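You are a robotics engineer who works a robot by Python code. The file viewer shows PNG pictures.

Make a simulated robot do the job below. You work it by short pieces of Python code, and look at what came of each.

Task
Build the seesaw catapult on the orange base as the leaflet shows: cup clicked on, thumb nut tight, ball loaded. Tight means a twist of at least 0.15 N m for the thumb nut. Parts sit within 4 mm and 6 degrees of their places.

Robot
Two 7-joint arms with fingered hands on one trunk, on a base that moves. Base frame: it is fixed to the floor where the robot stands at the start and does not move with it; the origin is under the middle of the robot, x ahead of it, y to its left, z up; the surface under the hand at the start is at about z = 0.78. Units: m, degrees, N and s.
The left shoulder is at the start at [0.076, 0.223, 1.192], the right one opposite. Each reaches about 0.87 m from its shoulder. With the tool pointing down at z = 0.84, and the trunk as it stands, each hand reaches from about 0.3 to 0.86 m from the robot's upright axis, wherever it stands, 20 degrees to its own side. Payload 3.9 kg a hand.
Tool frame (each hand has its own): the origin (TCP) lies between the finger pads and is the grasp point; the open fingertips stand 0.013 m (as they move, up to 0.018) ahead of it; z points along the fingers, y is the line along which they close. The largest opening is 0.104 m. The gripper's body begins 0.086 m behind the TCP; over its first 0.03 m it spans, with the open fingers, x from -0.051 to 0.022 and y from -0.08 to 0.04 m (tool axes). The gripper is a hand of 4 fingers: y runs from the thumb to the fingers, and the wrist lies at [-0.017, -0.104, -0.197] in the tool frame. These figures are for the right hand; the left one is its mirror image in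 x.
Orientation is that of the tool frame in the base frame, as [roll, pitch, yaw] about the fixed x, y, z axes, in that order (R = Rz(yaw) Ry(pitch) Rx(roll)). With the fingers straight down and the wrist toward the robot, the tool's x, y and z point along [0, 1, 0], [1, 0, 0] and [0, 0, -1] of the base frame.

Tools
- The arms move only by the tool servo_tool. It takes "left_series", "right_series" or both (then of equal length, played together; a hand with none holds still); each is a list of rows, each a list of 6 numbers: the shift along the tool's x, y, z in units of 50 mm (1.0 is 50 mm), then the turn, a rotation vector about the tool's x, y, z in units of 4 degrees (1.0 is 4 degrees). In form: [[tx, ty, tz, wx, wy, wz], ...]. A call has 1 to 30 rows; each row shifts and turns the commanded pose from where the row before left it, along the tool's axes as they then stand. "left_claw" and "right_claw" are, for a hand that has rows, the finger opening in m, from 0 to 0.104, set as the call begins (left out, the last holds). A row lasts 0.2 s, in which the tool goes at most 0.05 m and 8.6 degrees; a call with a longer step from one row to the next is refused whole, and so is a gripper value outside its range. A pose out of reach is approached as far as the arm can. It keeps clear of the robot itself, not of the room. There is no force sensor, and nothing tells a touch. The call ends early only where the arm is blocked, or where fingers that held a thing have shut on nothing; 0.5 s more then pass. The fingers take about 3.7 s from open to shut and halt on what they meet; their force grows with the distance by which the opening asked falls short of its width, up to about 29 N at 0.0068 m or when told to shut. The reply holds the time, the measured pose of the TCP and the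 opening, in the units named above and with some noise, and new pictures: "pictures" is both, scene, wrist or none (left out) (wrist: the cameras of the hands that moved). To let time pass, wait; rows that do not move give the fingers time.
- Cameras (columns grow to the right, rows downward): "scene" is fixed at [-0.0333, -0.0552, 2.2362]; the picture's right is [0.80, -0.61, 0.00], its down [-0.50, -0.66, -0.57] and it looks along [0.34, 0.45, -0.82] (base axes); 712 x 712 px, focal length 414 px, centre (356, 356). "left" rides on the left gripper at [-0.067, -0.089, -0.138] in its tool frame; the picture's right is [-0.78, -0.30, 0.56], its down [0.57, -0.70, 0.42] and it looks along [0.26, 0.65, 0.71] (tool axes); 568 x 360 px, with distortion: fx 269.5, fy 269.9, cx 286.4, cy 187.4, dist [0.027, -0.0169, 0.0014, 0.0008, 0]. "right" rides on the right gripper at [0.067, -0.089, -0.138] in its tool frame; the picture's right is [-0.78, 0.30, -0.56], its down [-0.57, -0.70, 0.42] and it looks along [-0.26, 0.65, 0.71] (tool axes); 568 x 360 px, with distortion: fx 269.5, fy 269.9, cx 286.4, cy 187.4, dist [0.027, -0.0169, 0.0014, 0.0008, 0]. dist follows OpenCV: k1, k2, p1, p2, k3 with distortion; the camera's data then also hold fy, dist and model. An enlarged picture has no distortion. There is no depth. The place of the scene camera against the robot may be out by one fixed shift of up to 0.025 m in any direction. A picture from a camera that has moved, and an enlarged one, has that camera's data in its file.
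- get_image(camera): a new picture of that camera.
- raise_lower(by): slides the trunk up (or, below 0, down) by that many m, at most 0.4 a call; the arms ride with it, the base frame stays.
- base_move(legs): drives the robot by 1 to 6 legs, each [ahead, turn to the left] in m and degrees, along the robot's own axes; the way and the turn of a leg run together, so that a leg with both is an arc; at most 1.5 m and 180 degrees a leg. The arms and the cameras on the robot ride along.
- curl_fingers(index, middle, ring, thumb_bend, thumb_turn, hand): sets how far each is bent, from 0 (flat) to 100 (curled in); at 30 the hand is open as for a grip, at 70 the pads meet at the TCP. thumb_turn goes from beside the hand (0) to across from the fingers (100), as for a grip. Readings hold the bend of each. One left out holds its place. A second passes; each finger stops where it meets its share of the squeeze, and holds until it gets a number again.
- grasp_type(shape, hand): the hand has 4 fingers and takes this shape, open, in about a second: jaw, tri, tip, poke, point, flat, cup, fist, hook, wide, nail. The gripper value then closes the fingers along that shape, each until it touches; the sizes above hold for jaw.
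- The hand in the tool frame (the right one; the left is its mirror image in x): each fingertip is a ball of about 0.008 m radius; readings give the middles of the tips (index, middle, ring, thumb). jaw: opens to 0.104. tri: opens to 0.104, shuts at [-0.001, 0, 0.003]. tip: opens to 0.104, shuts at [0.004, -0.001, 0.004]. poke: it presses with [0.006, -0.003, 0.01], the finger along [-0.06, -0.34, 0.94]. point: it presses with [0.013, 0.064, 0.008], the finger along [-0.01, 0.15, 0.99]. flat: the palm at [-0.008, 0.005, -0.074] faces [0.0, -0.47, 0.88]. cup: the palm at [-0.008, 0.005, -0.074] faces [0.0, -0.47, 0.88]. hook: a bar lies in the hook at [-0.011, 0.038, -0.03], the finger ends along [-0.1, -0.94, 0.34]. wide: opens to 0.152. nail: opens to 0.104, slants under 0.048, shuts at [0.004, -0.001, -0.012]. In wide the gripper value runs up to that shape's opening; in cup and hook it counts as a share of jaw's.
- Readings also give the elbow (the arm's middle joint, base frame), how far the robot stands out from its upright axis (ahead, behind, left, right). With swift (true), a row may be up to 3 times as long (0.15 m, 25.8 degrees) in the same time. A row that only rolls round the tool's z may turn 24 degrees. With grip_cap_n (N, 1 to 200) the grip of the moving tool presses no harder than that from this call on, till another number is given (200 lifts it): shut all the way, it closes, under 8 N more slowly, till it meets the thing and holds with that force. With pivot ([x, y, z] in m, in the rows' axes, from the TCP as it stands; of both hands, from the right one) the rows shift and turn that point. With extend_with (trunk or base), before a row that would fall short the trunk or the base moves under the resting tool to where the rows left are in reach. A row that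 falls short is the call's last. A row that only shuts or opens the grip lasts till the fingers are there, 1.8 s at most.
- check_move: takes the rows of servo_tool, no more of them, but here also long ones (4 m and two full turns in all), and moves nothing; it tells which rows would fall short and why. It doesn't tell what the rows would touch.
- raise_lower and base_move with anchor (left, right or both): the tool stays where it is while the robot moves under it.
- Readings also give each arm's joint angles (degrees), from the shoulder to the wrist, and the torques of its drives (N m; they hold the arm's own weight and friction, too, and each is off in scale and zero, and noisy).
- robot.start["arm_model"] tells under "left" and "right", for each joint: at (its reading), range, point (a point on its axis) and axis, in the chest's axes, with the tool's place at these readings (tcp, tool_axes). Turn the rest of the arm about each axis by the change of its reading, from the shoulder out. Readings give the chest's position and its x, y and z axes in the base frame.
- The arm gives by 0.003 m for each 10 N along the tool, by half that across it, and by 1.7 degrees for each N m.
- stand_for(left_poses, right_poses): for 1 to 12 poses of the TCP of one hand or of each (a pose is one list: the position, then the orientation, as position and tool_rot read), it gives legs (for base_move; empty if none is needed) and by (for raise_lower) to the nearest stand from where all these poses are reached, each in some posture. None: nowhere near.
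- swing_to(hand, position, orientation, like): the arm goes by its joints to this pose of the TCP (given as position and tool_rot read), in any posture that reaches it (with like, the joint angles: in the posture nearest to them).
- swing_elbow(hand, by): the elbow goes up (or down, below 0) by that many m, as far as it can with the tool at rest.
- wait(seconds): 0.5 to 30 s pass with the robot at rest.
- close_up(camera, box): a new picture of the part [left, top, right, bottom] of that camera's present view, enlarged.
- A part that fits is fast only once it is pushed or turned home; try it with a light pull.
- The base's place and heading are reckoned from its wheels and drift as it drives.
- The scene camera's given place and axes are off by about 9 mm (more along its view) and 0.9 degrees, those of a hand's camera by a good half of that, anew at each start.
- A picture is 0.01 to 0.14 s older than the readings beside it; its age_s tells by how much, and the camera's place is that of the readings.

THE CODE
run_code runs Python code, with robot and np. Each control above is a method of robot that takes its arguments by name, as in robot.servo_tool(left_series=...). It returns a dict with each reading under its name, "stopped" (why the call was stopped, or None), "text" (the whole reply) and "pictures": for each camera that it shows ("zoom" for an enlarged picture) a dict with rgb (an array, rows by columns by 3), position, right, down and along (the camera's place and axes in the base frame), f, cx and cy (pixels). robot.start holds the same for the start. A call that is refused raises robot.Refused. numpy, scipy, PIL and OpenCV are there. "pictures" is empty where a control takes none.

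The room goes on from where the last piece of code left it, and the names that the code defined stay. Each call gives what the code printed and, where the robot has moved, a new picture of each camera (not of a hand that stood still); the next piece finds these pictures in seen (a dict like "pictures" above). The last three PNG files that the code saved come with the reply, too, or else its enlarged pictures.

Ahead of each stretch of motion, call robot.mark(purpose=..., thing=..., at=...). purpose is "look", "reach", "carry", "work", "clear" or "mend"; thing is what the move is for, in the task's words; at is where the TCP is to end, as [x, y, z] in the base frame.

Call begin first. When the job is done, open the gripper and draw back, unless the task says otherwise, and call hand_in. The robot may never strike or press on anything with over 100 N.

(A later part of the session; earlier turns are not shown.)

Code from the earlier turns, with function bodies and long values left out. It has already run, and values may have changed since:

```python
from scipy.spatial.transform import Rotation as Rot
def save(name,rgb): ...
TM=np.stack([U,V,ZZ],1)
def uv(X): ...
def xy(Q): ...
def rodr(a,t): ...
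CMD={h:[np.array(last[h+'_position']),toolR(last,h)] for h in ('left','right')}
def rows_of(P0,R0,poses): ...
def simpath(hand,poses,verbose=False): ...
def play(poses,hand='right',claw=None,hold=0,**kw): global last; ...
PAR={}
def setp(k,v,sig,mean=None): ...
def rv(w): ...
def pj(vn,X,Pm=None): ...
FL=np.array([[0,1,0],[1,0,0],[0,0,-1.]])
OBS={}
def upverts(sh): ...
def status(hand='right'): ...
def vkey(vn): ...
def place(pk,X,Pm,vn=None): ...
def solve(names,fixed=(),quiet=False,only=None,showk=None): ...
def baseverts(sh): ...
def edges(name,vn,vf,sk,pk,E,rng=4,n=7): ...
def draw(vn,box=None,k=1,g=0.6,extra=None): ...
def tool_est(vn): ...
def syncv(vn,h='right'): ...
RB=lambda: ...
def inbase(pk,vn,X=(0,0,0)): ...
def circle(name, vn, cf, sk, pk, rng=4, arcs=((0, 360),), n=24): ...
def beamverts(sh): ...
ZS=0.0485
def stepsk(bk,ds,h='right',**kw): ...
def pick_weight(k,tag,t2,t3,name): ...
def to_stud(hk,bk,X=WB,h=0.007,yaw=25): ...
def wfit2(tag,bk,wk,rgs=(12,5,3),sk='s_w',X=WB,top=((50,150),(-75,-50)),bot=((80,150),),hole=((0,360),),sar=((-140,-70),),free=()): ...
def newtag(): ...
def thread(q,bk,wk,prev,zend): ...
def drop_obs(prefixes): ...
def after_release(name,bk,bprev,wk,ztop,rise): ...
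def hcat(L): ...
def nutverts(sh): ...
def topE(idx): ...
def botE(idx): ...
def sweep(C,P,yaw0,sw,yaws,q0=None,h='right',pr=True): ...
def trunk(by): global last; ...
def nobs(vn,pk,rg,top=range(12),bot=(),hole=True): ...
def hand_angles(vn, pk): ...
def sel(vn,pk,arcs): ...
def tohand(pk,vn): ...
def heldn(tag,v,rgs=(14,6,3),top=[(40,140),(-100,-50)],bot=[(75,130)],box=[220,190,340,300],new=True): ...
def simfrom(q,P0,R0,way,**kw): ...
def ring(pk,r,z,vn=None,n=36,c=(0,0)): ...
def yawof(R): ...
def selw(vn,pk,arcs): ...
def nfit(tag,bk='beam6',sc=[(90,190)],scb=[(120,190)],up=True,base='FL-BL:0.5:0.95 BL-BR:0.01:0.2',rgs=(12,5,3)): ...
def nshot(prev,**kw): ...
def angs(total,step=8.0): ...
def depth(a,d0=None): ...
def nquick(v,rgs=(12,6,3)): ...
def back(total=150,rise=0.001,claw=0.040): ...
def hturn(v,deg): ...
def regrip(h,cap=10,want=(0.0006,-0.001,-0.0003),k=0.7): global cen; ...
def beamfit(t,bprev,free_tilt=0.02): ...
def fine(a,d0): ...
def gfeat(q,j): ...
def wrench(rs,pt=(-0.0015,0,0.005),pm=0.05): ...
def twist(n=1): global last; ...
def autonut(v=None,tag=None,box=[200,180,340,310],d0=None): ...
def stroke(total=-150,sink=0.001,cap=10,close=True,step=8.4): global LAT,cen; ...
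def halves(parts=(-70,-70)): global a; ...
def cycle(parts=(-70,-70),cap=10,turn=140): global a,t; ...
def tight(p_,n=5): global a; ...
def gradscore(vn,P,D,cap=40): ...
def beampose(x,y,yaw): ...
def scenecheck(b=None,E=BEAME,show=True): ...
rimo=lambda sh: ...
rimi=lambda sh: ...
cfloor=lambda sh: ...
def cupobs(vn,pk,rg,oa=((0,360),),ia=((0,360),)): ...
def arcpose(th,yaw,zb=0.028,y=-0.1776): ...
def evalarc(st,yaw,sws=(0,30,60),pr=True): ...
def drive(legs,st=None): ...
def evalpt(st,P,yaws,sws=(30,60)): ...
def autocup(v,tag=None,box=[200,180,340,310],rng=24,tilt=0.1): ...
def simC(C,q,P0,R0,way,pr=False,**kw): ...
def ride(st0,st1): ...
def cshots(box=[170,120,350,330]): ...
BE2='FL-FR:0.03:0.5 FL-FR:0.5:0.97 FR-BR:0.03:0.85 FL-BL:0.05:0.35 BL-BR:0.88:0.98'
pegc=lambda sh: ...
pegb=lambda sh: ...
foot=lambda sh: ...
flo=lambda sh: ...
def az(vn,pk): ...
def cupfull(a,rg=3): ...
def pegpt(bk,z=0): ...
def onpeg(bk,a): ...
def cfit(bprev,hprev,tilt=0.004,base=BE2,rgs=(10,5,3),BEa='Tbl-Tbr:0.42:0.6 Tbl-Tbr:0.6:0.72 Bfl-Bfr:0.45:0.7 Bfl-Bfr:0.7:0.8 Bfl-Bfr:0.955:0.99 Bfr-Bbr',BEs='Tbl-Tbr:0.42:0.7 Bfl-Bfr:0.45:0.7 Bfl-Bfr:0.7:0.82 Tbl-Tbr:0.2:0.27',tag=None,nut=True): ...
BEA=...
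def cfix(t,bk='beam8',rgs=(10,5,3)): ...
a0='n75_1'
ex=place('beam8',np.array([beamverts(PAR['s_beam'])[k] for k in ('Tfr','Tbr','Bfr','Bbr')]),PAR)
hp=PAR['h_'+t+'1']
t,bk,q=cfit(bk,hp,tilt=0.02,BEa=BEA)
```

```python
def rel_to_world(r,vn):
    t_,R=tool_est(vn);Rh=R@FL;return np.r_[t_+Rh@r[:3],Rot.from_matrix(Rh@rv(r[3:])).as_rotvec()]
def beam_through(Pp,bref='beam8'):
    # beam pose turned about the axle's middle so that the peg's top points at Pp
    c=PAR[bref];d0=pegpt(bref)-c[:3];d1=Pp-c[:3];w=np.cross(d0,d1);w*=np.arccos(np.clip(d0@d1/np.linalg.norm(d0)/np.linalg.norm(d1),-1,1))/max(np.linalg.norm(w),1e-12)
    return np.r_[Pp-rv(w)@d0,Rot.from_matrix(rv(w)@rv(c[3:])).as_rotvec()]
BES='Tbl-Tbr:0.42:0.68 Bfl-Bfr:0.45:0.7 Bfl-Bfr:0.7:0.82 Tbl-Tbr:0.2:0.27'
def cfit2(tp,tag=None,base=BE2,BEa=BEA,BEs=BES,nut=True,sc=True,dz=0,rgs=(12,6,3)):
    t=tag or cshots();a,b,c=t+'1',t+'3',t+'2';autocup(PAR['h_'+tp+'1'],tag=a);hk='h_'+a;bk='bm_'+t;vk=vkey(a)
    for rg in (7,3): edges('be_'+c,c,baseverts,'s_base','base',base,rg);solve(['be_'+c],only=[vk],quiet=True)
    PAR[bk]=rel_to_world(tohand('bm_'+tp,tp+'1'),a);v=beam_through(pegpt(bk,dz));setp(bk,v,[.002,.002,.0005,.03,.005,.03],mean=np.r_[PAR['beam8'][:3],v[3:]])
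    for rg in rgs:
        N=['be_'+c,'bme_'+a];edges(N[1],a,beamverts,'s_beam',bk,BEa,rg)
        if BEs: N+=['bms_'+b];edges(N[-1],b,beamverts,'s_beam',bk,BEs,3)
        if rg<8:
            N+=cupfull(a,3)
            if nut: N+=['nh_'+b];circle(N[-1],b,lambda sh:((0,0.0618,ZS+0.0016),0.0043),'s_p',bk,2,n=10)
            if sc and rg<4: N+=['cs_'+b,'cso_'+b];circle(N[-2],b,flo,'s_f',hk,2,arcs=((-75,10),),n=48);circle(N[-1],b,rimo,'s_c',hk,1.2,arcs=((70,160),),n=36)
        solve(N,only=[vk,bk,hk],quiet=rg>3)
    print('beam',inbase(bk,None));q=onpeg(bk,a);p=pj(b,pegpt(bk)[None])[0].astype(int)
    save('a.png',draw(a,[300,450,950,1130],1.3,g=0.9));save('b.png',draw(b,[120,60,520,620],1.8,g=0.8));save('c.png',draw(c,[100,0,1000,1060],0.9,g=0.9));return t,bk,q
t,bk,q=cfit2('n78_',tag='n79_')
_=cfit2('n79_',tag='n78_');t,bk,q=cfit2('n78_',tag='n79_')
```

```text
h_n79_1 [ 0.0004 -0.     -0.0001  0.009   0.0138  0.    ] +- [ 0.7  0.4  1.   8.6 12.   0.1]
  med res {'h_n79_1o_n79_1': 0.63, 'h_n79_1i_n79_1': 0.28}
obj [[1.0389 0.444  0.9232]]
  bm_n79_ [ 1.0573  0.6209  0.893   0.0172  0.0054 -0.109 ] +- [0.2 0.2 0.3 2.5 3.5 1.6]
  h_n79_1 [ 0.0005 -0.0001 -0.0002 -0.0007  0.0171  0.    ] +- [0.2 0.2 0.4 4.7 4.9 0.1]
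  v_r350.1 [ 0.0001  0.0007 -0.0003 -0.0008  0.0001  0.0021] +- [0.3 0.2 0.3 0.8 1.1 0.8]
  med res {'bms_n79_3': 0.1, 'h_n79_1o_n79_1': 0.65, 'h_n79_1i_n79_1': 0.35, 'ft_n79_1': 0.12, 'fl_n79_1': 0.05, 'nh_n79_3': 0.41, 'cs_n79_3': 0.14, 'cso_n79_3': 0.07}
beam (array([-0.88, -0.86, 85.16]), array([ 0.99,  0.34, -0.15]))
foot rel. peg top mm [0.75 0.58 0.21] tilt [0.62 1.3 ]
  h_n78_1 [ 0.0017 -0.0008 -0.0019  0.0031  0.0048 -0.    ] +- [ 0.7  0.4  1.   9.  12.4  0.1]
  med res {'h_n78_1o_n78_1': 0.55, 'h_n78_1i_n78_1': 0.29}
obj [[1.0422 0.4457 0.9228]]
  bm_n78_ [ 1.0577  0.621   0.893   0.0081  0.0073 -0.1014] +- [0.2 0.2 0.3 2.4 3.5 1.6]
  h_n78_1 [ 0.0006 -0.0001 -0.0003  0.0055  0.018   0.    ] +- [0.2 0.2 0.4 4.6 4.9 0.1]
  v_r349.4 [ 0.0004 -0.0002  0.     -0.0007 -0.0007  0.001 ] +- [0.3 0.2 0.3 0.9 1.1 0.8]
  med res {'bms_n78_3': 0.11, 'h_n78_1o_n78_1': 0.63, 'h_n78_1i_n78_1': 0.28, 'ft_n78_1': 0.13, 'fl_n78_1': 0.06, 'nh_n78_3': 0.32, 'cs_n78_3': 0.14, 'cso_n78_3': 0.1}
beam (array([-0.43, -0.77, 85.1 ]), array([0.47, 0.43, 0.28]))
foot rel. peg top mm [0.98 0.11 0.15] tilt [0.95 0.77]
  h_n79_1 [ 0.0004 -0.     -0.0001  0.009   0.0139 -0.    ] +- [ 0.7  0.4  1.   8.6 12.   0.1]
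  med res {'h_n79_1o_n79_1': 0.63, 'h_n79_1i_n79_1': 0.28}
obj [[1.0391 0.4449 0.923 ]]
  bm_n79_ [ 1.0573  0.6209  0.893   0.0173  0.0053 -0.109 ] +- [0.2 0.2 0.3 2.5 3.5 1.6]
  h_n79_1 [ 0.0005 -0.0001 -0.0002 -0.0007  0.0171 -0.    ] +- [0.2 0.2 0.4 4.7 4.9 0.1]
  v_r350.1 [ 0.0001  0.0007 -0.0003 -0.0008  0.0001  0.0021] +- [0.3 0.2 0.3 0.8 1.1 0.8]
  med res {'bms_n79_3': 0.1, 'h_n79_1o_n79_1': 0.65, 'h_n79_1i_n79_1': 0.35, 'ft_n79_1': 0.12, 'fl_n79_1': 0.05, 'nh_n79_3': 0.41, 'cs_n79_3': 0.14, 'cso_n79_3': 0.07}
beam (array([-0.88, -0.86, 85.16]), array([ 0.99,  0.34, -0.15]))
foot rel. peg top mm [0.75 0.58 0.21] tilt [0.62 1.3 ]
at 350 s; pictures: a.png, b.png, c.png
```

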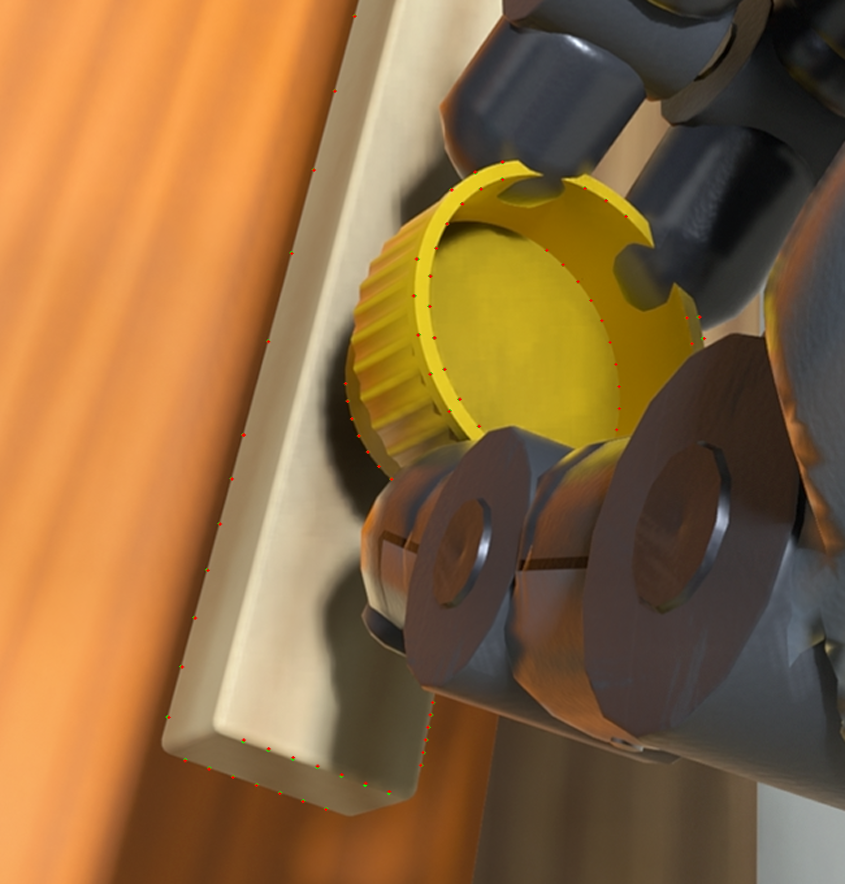

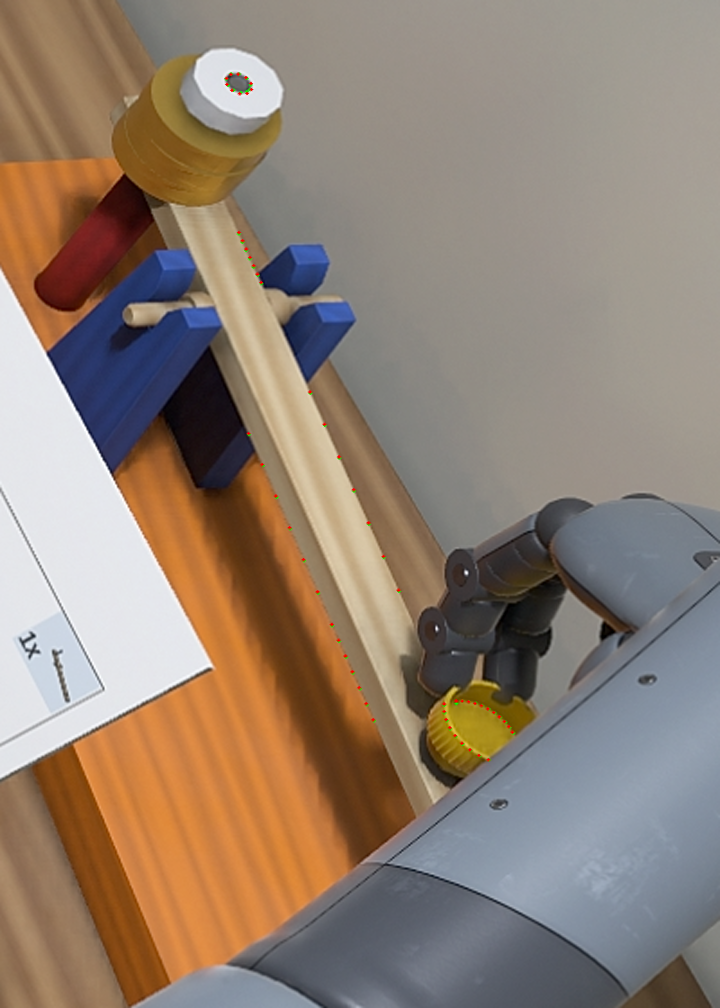

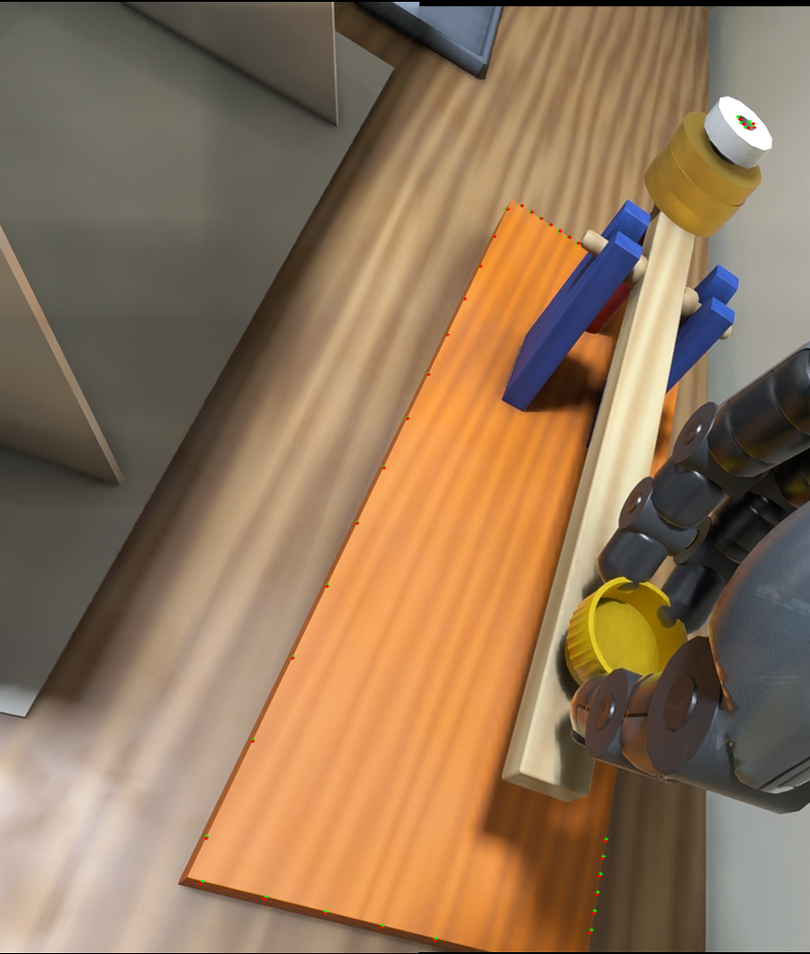

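```python
def cfit3(tag=None,bref='beam8'):
    # beam at rest on the post: only its slide and swing are free
    global t
    tp=t;t=tag or cshots();a,b,c=t+'1',t+'3',t+'2';autocup(PAR['h_'+tp+'1'],tag=a);hk='h_'+a;bk='bm_'+t;vk=vkey(a)
    for rg in (7,3): edges('be_'+c,c,baseverts,'s_base','base',BE2,rg);solve(['be_'+c],only=[vk],quiet=True)
    v=PAR['bm_'+tp].copy();v[2:5]=PAR[bref][2:5];setp(bk,v,[.002,.002,.0002,.001,.002,.03])
    for rg in (14,7,3):
        N=['be_'+c,'bme_'+a,'bms_'+b,'nh_'+b];edges(N[1],a,beamverts,'s_beam',bk,BEA,rg);edges(N[2],b,beamverts,'s_beam',bk,BES,3);circle(N[3],b,lambda sh:((0,0.0618,ZS+0.0016),0.0043),'s_p',bk,2,n=10)
        N+=cupfull(a,3);solve(N,only=[vk,bk,hk],quiet=rg>3,showk=[hk])
    print('beam',inbase(bk,None));q=onpeg(bk,a);save('a.png',draw(a,[300,450,950,1130],1.3,g=0.9));return bk,q
stepsk('beam8',[(0,0,1.6),(0,0,3.2),(-0.5,-0.3,4.0)])
bk,q=cfit3();status()
```

```text
h_n80_1 [ 0.0005 -0.     -0.0005  0.0017  0.0103 -0.    ] +- [ 0.7  0.4  1.   8.6 12.   0.1]
  med res {'h_n80_1o_n80_1': 0.65, 'h_n80_1i_n80_1': 0.32}
obj [[1.0391 0.4438 0.9264]]
  h_n80_1 [ 0.0006 -0.0001 -0.0005 -0.0073  0.0153 -0.    ] +- [0.3 0.2 0.4 5.4 5.4 0.1]
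  med res {'be_n80_2': 0.56, 'bme_n80_1': 0.32, 'bms_n80_3': 0.08, 'nh_n80_3': 0.84, 'h_n80_1o_n80_1': 0.58, 'h_n80_1i_n80_1': 0.33, 'ft_n80_1': 0.09, 'fl_n80_1': 0.16}
beam (array([-0.46, -1.08, 84.82]), array([-0.05,  0.36, -0.1 ]))
foot rel. peg top mm [ 0.91 -0.17  0.05] tilt [0.17 0.22]
t 351.2 stop None uv [1.0389 0.4433 0.9268] dev mm [-3.6 -1.  -1.5] deg [ 0.08 -0.01  0.39] open 0.0225
  q [-13.9  48.1  47.4  76.5  71.7 -78.6 -49.3] sw 41 chest z 1.2707 clear [0.085 0.093 0.926] 0.101 tq [3.35, 15.62, 5.68, 6.46, -0.02, 0.39, 0.1]
  tips [[0.0091, 0.0208, 0.0041], [-0.0111, 0.0193, 0.0028], [-0.0303, -0.0044, -0.0645], [-0.0003, -0.0193, 0.0034]]
at 351 s; pictures: scene, right, a.png
```

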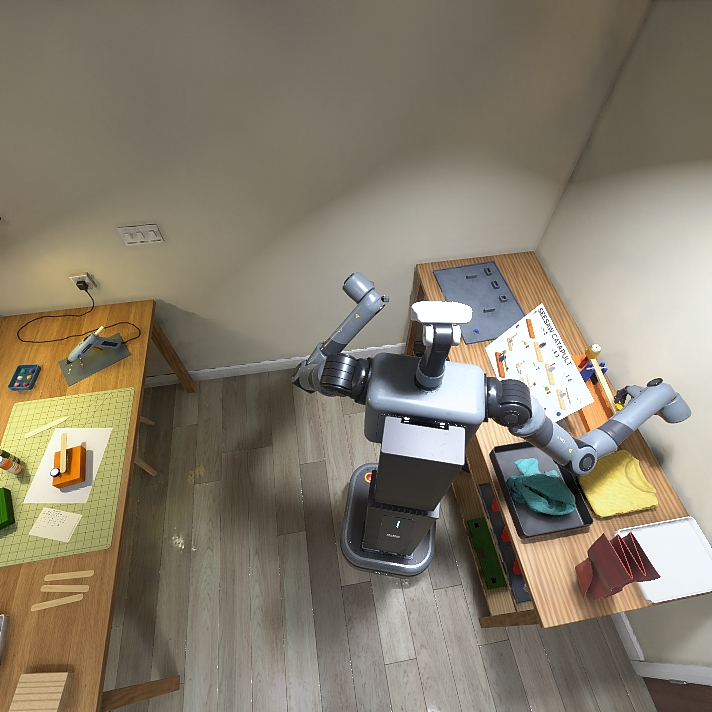

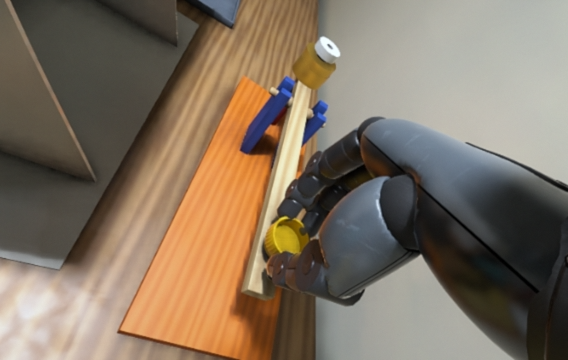

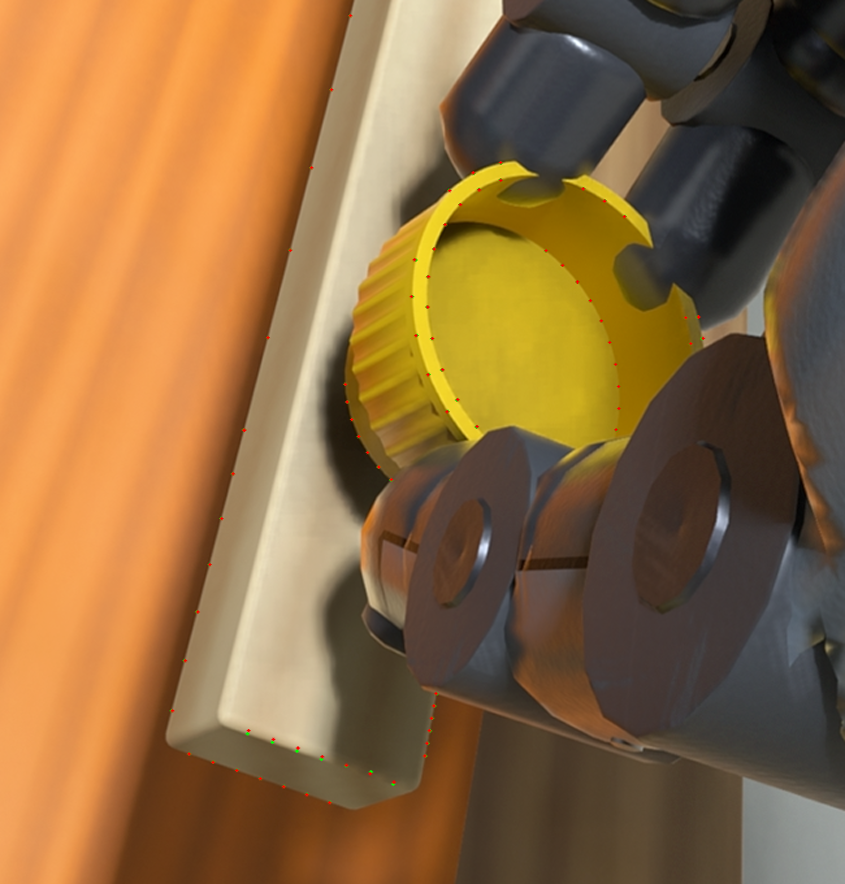

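```python
for it in range(3):
    if np.hypot(q[0],q[1])<0.35: break
    stepsk('beam8',[(-q[0],-q[1],0.2-q[2])]);bk,q=cfit3()
status()
```

```text
h_n81_1 [ 0.0003  0.0001 -0.0002  0.0004  0.0136 -0.    ] +- [ 0.6  0.4  0.9  8.5 11.4  0.1]
  med res {'h_n81_1o_n81_1': 0.64, 'h_n81_1i_n81_1': 0.31}
obj [[1.0387 0.4427 0.9263]]
  h_n81_1 [ 0.0006 -0.0001 -0.0005 -0.0073  0.0153 -0.    ] +- [0.3 0.2 0.4 5.4 5.4 0.1]
  med res {'be_n81_2': 0.84, 'bme_n81_1': 0.26, 'bms_n81_3': 0.07, 'nh_n81_3': 0.67, 'h_n81_1o_n81_1': 0.57, 'h_n81_1i_n81_1': 0.32, 'ft_n81_1': 0.09, 'fl_n81_1': 0.15}
beam (array([-0.45, -0.95, 84.82]), array([-0.06,  0.36, -0.11]))
foot rel. peg top mm [ 0.18 -0.96  0.02] tilt [0.14 0.25]
  h_n82_1 [ 0.0006 -0.0001 -0.0005  0.0012  0.0098 -0.    ] +- [ 0.7  0.4  1.   8.6 12.1  0.1]
  med res {'h_n82_1o_n82_1': 0.64, 'h_n82_1i_n82_1': 0.31}
obj [[1.0405 0.4443 0.9262]]
  h_n82_1 [ 0.0006 -0.0001 -0.0005 -0.0073  0.0152 -0.    ] +- [0.3 0.2 0.4 5.4 5.4 0.1]
  med res {'be_n82_2': 0.48, 'bme_n82_1': 0.23, 'bms_n82_3': 0.12, 'nh_n82_3': 0.41, 'h_n82_1o_n82_1': 0.58, 'h_n82_1i_n82_1': 0.32, 'ft_n82_1': 0.1, 'fl_n82_1': 0.14}
beam (array([-0.38, -0.46, 84.71]), array([-0.05,  0.38, -0.07]))
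foot rel. peg top mm [ 0.35 -0.11  0.12] tilt [0.27 0.21]
  h_n83_1 [ 0.001  -0.0003 -0.0011 -0.0035  0.0078 -0.    ] +- [ 0.8  0.5  1.1  9.5 12.6  0.1]
  med res {'h_n83_1o_n83_1': 0.6, 'h_n83_1i_n83_1': 0.35}
obj [[1.0386 0.4448 0.9267]]
  h_n83_1 [ 0.0006 -0.0001 -0.0005 -0.0075  0.0154 -0.    ] +- [0.3 0.2 0.4 5.4 5.4 0.1]
  med res {'be_n83_2': 0.53, 'bme_n83_1': 0.24, 'bms_n83_3': 0.12, 'nh_n83_3': 0.49, 'h_n83_1o_n83_1': 0.56, 'h_n83_1i_n83_1': 0.33, 'ft_n83_1': 0.1, 'fl_n83_1': 0.15}
beam (array([-0.4 , -0.59, 84.73]), array([-0.05,  0.37, -0.06]))
foot rel. peg top mm [-0.87  0.57  1.04] tilt [0.28 0.21]
t 352.5 stop None uv [1.0381 0.444  0.9278] dev mm [-3.2 -1.7 -0.9] deg [0.13 0.13 0.41] open 0.0225
  q [-14.   47.8  47.4  77.2  71.6 -78.7 -48.7] sw 41 chest z 1.2707 clear [0.083 0.095 0.924] 0.101 tq [3.14, 15.5, 5.35, 6.89, -0.21, 0.5, 0.18]
  tips [[0.0091, 0.0208, 0.0041], [-0.0111, 0.0193, 0.0028], [-0.0303, -0.0044, -0.0645], [-0.0003, -0.0193, 0.0034]]
at 353 s; pictures: scene, a.png
```

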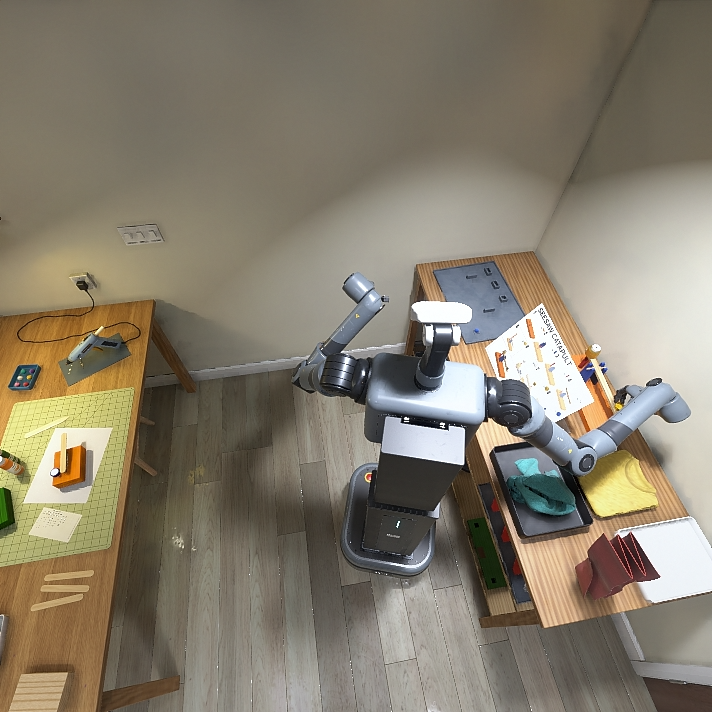

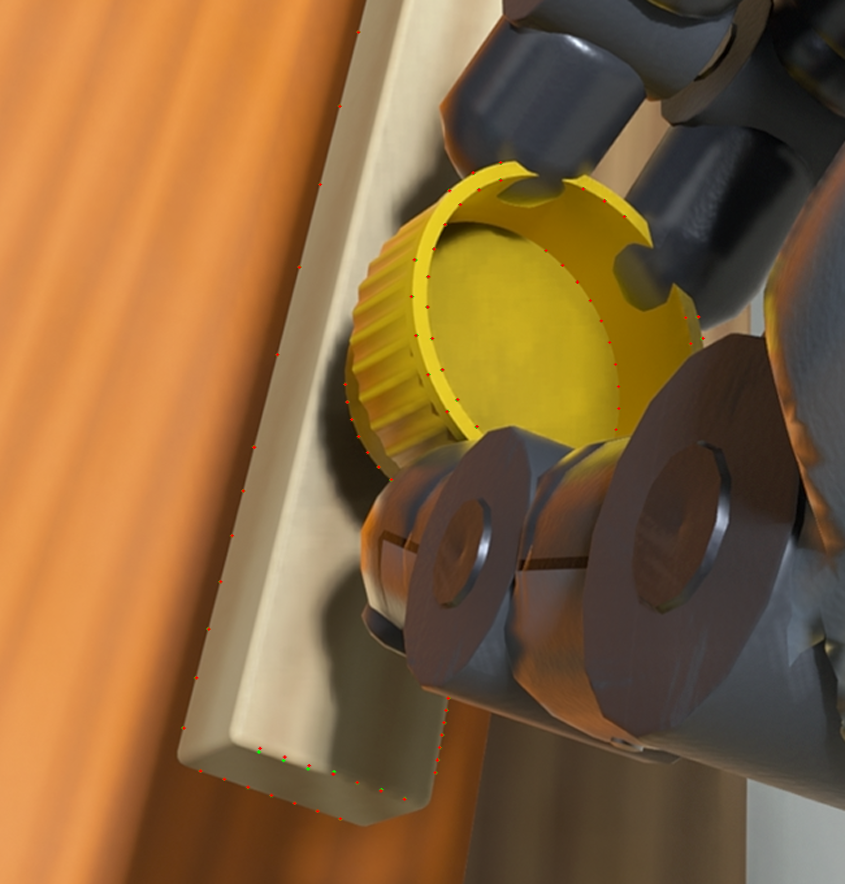

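```python
stepsk('beam8',[(0.55,-0.5,-0.8),(0.55,-0.5,-2.0),(0.55,-0.5,-3.3)])
tp=t;t=cshots();t_=t;t=tp
bk,q=cfit3(tag=t_);status();twist(1)
```

```text
h_n84_1 [ 0.0005 -0.     -0.0004  0.0017  0.0118 -0.    ] +- [ 0.7  0.4  1.   8.6 12.1  0.1]
  med res {'h_n84_1o_n84_1': 0.63, 'h_n84_1i_n84_1': 0.29}
obj [[1.0415 0.4426 0.924 ]]
  h_n84_1 [ 0.0006 -0.0001 -0.0005 -0.0077  0.0162 -0.    ] +- [0.3 0.2 0.4 5.4 5.4 0.1]
  med res {'be_n84_2': 1.59, 'bme_n84_1': 0.26, 'bms_n84_3': 0.14, 'nh_n84_3': 1.19, 'h_n84_1o_n84_1': 0.57, 'h_n84_1i_n84_1': 0.33, 'ft_n84_1': 0.08, 'fl_n84_1': 0.12}
beam (array([-0.36, -1.21, 84.7 ]), array([-0.04,  0.35, -0.03]))
foot rel. peg top mm [-0.26 -0.14 -1.97] tilt [0.35 0.3 ]
t 353.4 stop None uv [1.0413 0.4421 0.9244] dev mm [-0.4 -2.9 -1. ] deg [0.18 0.04 0.48] open 0.0225
  q [-13.8  47.9  47.2  76.4  71.6 -78.4 -49.3] sw 41 chest z 1.2707 clear [0.083 0.094 0.925] 0.100 tq [3.85, 16.37, 5.13, 6.78, -0.03, 0.5, 0.18]
  tips [[0.0091, 0.0208, 0.0041], [-0.0111, 0.0193, 0.0028], [-0.0303, -0.0044, -0.0645], [-0.0003, -0.0193, 0.0034]]
force [-0.   0.4 -0.3] twist cw -0.010 (n=1) [-0.61  1.02 -0.77 -0.13  0.13  0.04  0.01]
at 353 s; pictures: scene, right, a.png
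```

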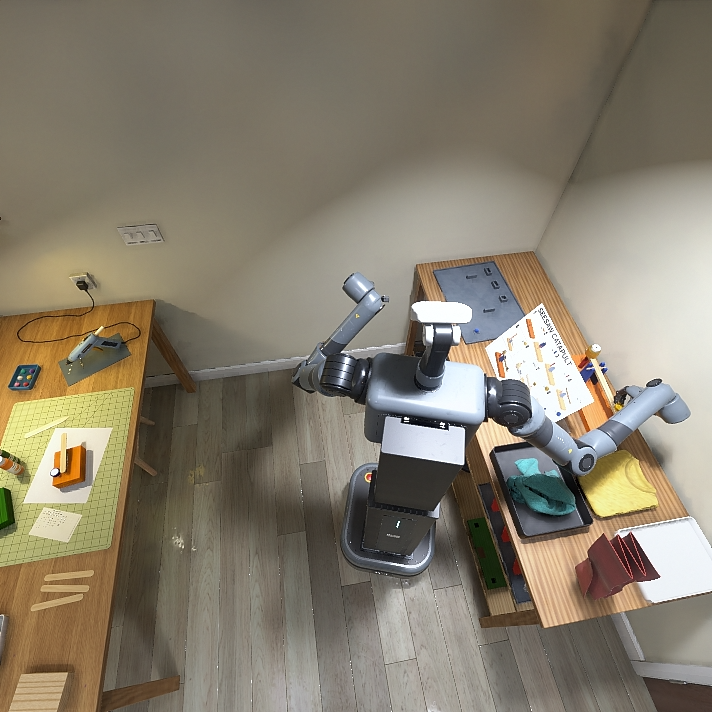

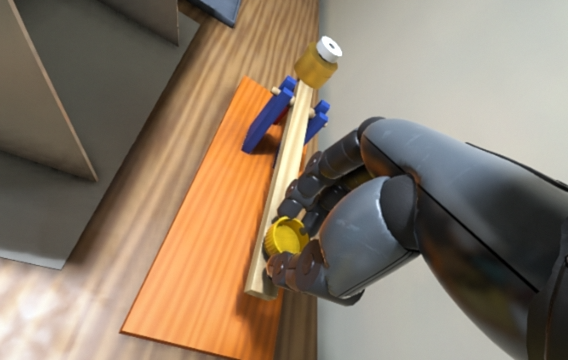

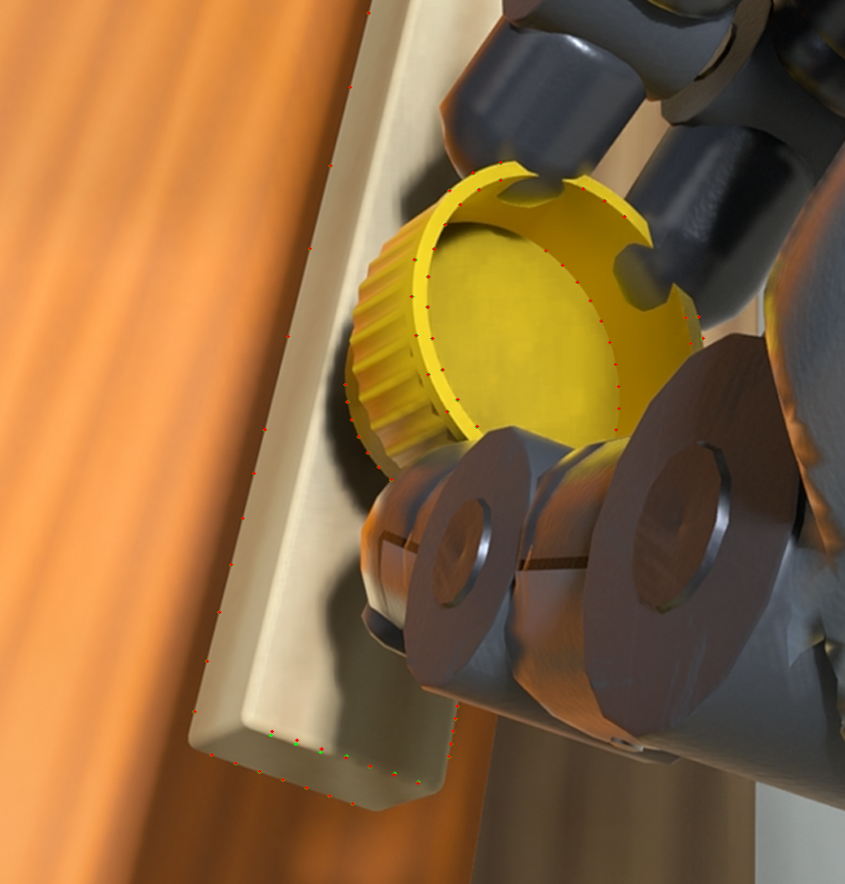

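```python
robot.mark(purpose='work',thing='cup',at=list(xy(pegpt('beam8',0.014))))
stepsk('beam8',[(0,0,-1.5),(0,0,-3.5),(0,0,-5.5),(0,0,-7)])
t,bk,q=cfit2(t,dz=0.002,rgs=(20,12,6,3));status();twist(1)
```

```text
h_n85_1 [ 0.0002  0.0001  0.0001 -0.0036  0.0122 -0.    ] +- [ 0.6  0.4  0.9  8.4 10.9  0.1]
  med res {'h_n85_1o_n85_1': 0.67, 'h_n85_1i_n85_1': 0.28}
obj [[1.0385 0.4445 0.9175]]
  bm_n85_ [ 1.0575  0.6216  0.893   0.0206  0.0066 -0.1037] +- [0.2 0.2 0.3 2.5 3.5 1.6]
  h_n85_1 [ 0.0007 -0.0002 -0.0006 -0.0139  0.0144 -0.    ] +- [0.2 0.2 0.4 4.7 4.9 0.1]
  v_r354.4 [-0.0002 -0.0001 -0.0001  0.0002 -0.0015  0.0015] +- [0.3 0.2 0.2 0.9 1.1 0.8]
  med res {'bms_n85_3': 0.08, 'h_n85_1o_n85_1': 0.58, 'h_n85_1i_n85_1': 0.35, 'ft_n85_1': 0.27, 'fl_n85_1': 0.09, 'nh_n85_3': 0.34, 'cs_n85_3': 0.08, 'cso_n85_3': 0.16}
beam (array([-0.71, -0.19, 85.15]), array([1.18, 0.42, 0.15]))
foot rel. peg top mm [-0.56 -0.21 -5.22] tilt [-0.17  1.5 ]
t 354.4 stop None uv [1.0385 0.4443 0.9174] dev mm [-3.2 -0.8 -1. ] deg [0.2  0.11 0.45] open 0.0225
  q [-13.6  47.4  46.8  76.   71.4 -77.8 -49.8] sw 41 chest z 1.2707 clear [0.081 0.095 0.924] 0.096 tq [3.47, 14.8, 4.91, 6.74, -0.16, 0.54, 0.1]
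  tips [[0.0091, 0.0208, 0.0041], [-0.0119, 0.018, 0.0029], [-0.0303, -0.0044, -0.0645], [-0.0003, -0.0193, 0.0034]]
force [ 0.7  0.5 -2.3] twist cw -0.047 (n=1) [-1.01 -0.51 -0.94 -0.2  -0.    0.09 -0.07]
at 354 s; pictures: scene, right, a.png, b.png, c.png
```

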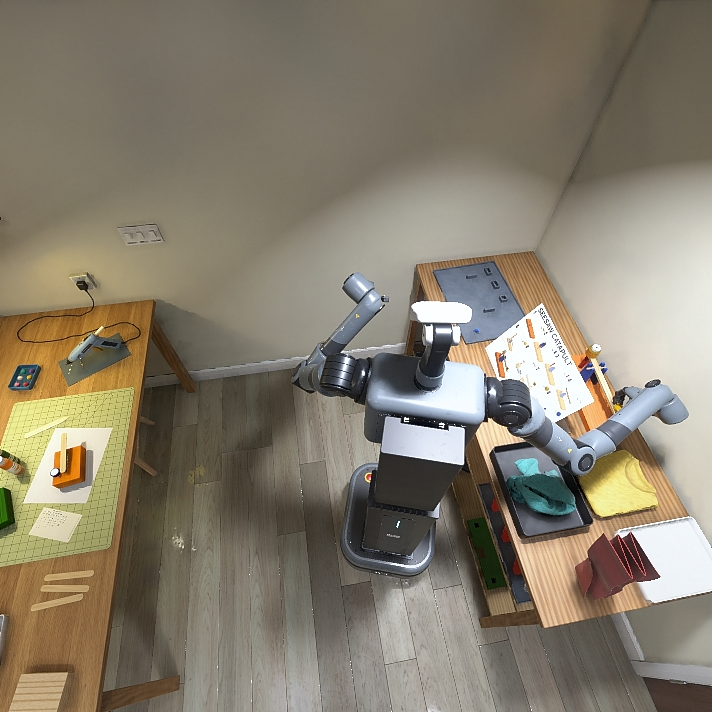

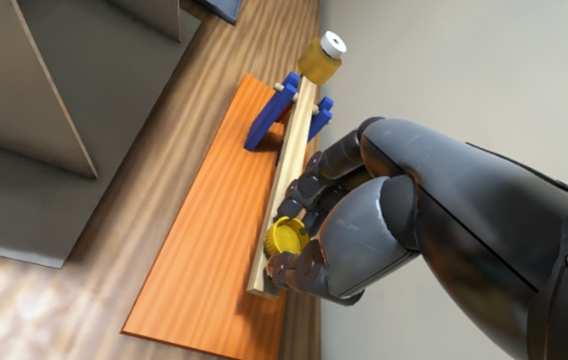

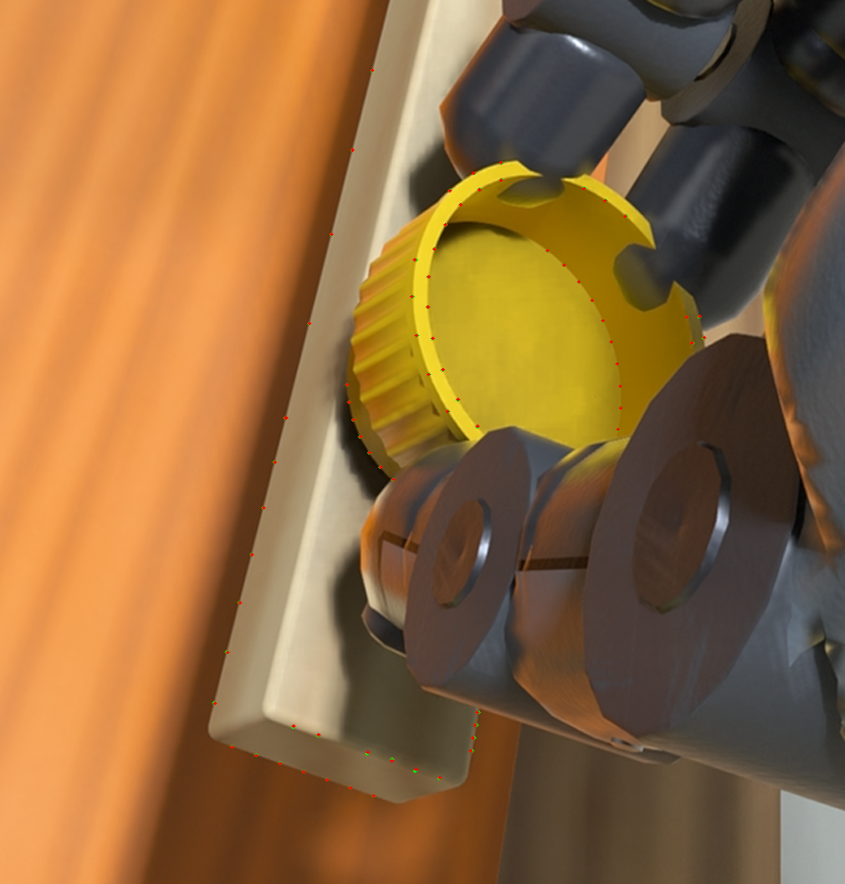

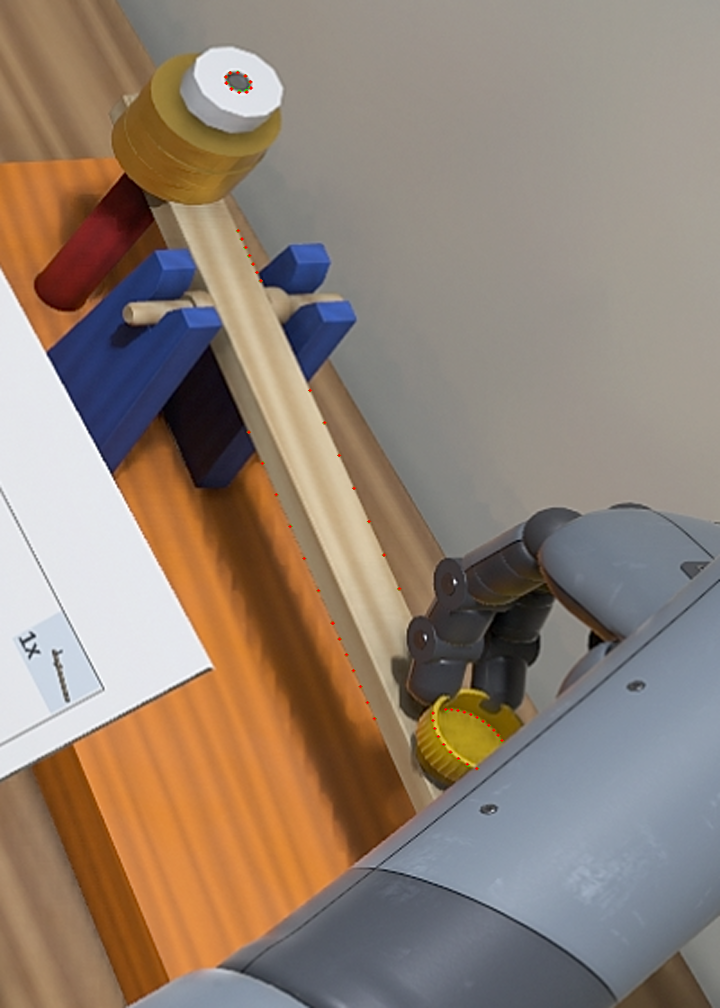

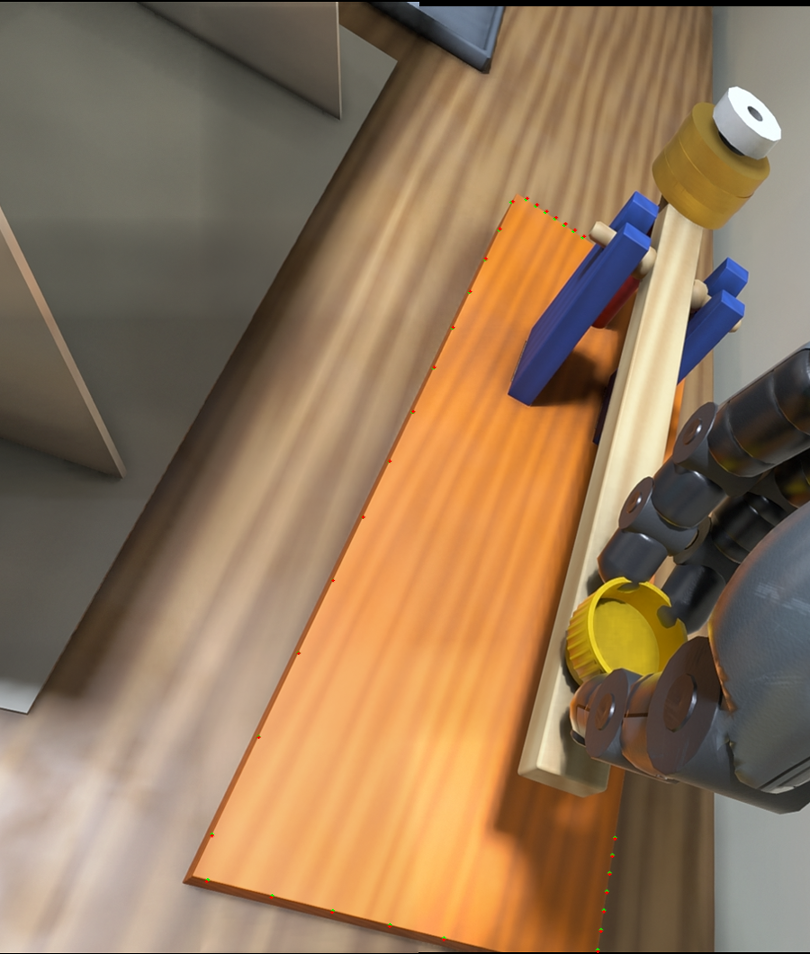

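```python
syncv(t+'1')
AX=PAR['beam8'][:3].copy();EX=RB()[:,0]
def arc(total,extra=0.0,step=1.8):
    P0=uv(CMD['right'][0]);R0=TM.T@CMD['right'][1];F0=P0+R0@np.array([0,0,0.019]);out=[]
    n=int(np.ceil(abs(total)/step))+2;w=np.ones(n);w[0]=w[-1]=0.3;w[1]=w[-2]=0.7
    for k in np.cumsum(w)/w.sum():
        Re=rodr(EX,np.radians(extra*min(1,3*k)));Rr=rodr(EX,np.radians(total*k))
        out.append((xy(AX+Rr@(F0+Re@(P0-F0)-AX)),TM@Rr@Re@R0))
    return out
pp=arc(19.8,1.3);simpath('right',pp)
r=robot.check_move(right_series=rows_of(*CMD['right'],pp));assert 'every row is in reach' in r['text'],r['text']
robot.mark(purpose='work',thing='cup',at=[float(x) for x in pp[-1][0]])
play(pp);status();twist(3)
t,bk,q=cfit2(t,sc=False,rgs=(20,12,6,3))
```

```text
resync mm [-3.3 -0.7 -0.9] deg [-0.16  0.08 -0.36]
sim: n 13 min clear [0.08  0.096 0.925 0.095] err 0.0003 q [ -8.  42.  56.  59.  86. -75. -74.] sw 32
t 357.3 stop None uv [1.0388 0.4459 0.8552] dev mm [ 0.3 -0.1 -0.5] deg [ 0.04 -0.07 -0.15] open 0.0225
  q [ -7.9  42.1  56.2  57.4  85.7 -74.8 -74.9] sw 32 chest z 1.2707 clear [0.1   0.096 0.94 ] 0.104 tq [3.15, 16.22, 2.96, 7.57, 0.42, 0.22, 0.22]
  tips [[0.0091, 0.0208, 0.0041], [-0.0119, 0.018, 0.0029], [-0.0303, -0.0044, -0.0645], [-0.0003, -0.0193, 0.0034]]
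force [-0.1  0.  -0.9] twist cw -0.115 (n=3) [-1.18 -0.04 -1.02  0.03  0.   -0.06 -0.08]
  h_n86_1 [ 0.0003  0.0001 -0.0001 -0.0041  0.0084 -0.    ] +- [ 0.7  0.4  1.   9.  12.2  0.1]
  med res {'h_n86_1o_n86_1': 0.55, 'h_n86_1i_n86_1': 0.29}
obj [[1.039  0.4463 0.8555]]
  bm_n86_ [ 1.0578  0.6223  0.8927  0.3625 -0.0105 -0.1021] +- [0.3 0.2 0.4 3.2 3.3 2.1]
  h_n86_1 [ 0.0006 -0.0001 -0.0004 -0.0153  0.015  -0.    ] +- [0.3 0.2 0.4 5.5 5.6 0.1]
  v_r358.3 [-0.      0.0005  0.      0.001   0.0001  0.0008] +- [0.3 0.3 0.3 0.9 1.2 0.8]
  med res {'be_n86_2': 0.16, 'bme_n86_1': 0.3, 'bms_n86_3': 0.05, 'h_n86_1o_n86_1': 0.57, 'h_n86_1i_n86_1': 0.38, 'ft_n86_1': 0.03, 'fl_n86_1': 0.27, 'nh_n86_3': 0.22}
beam (array([-0.52,  0.52, 84.88]), array([20.79,  0.49,  0.18]))
foot rel. peg top mm [-0.44 -0.47 -5.12] tilt [-0.4   0.11]
at 358 s; pictures: scene, right, a.png, b.png, c.png
```

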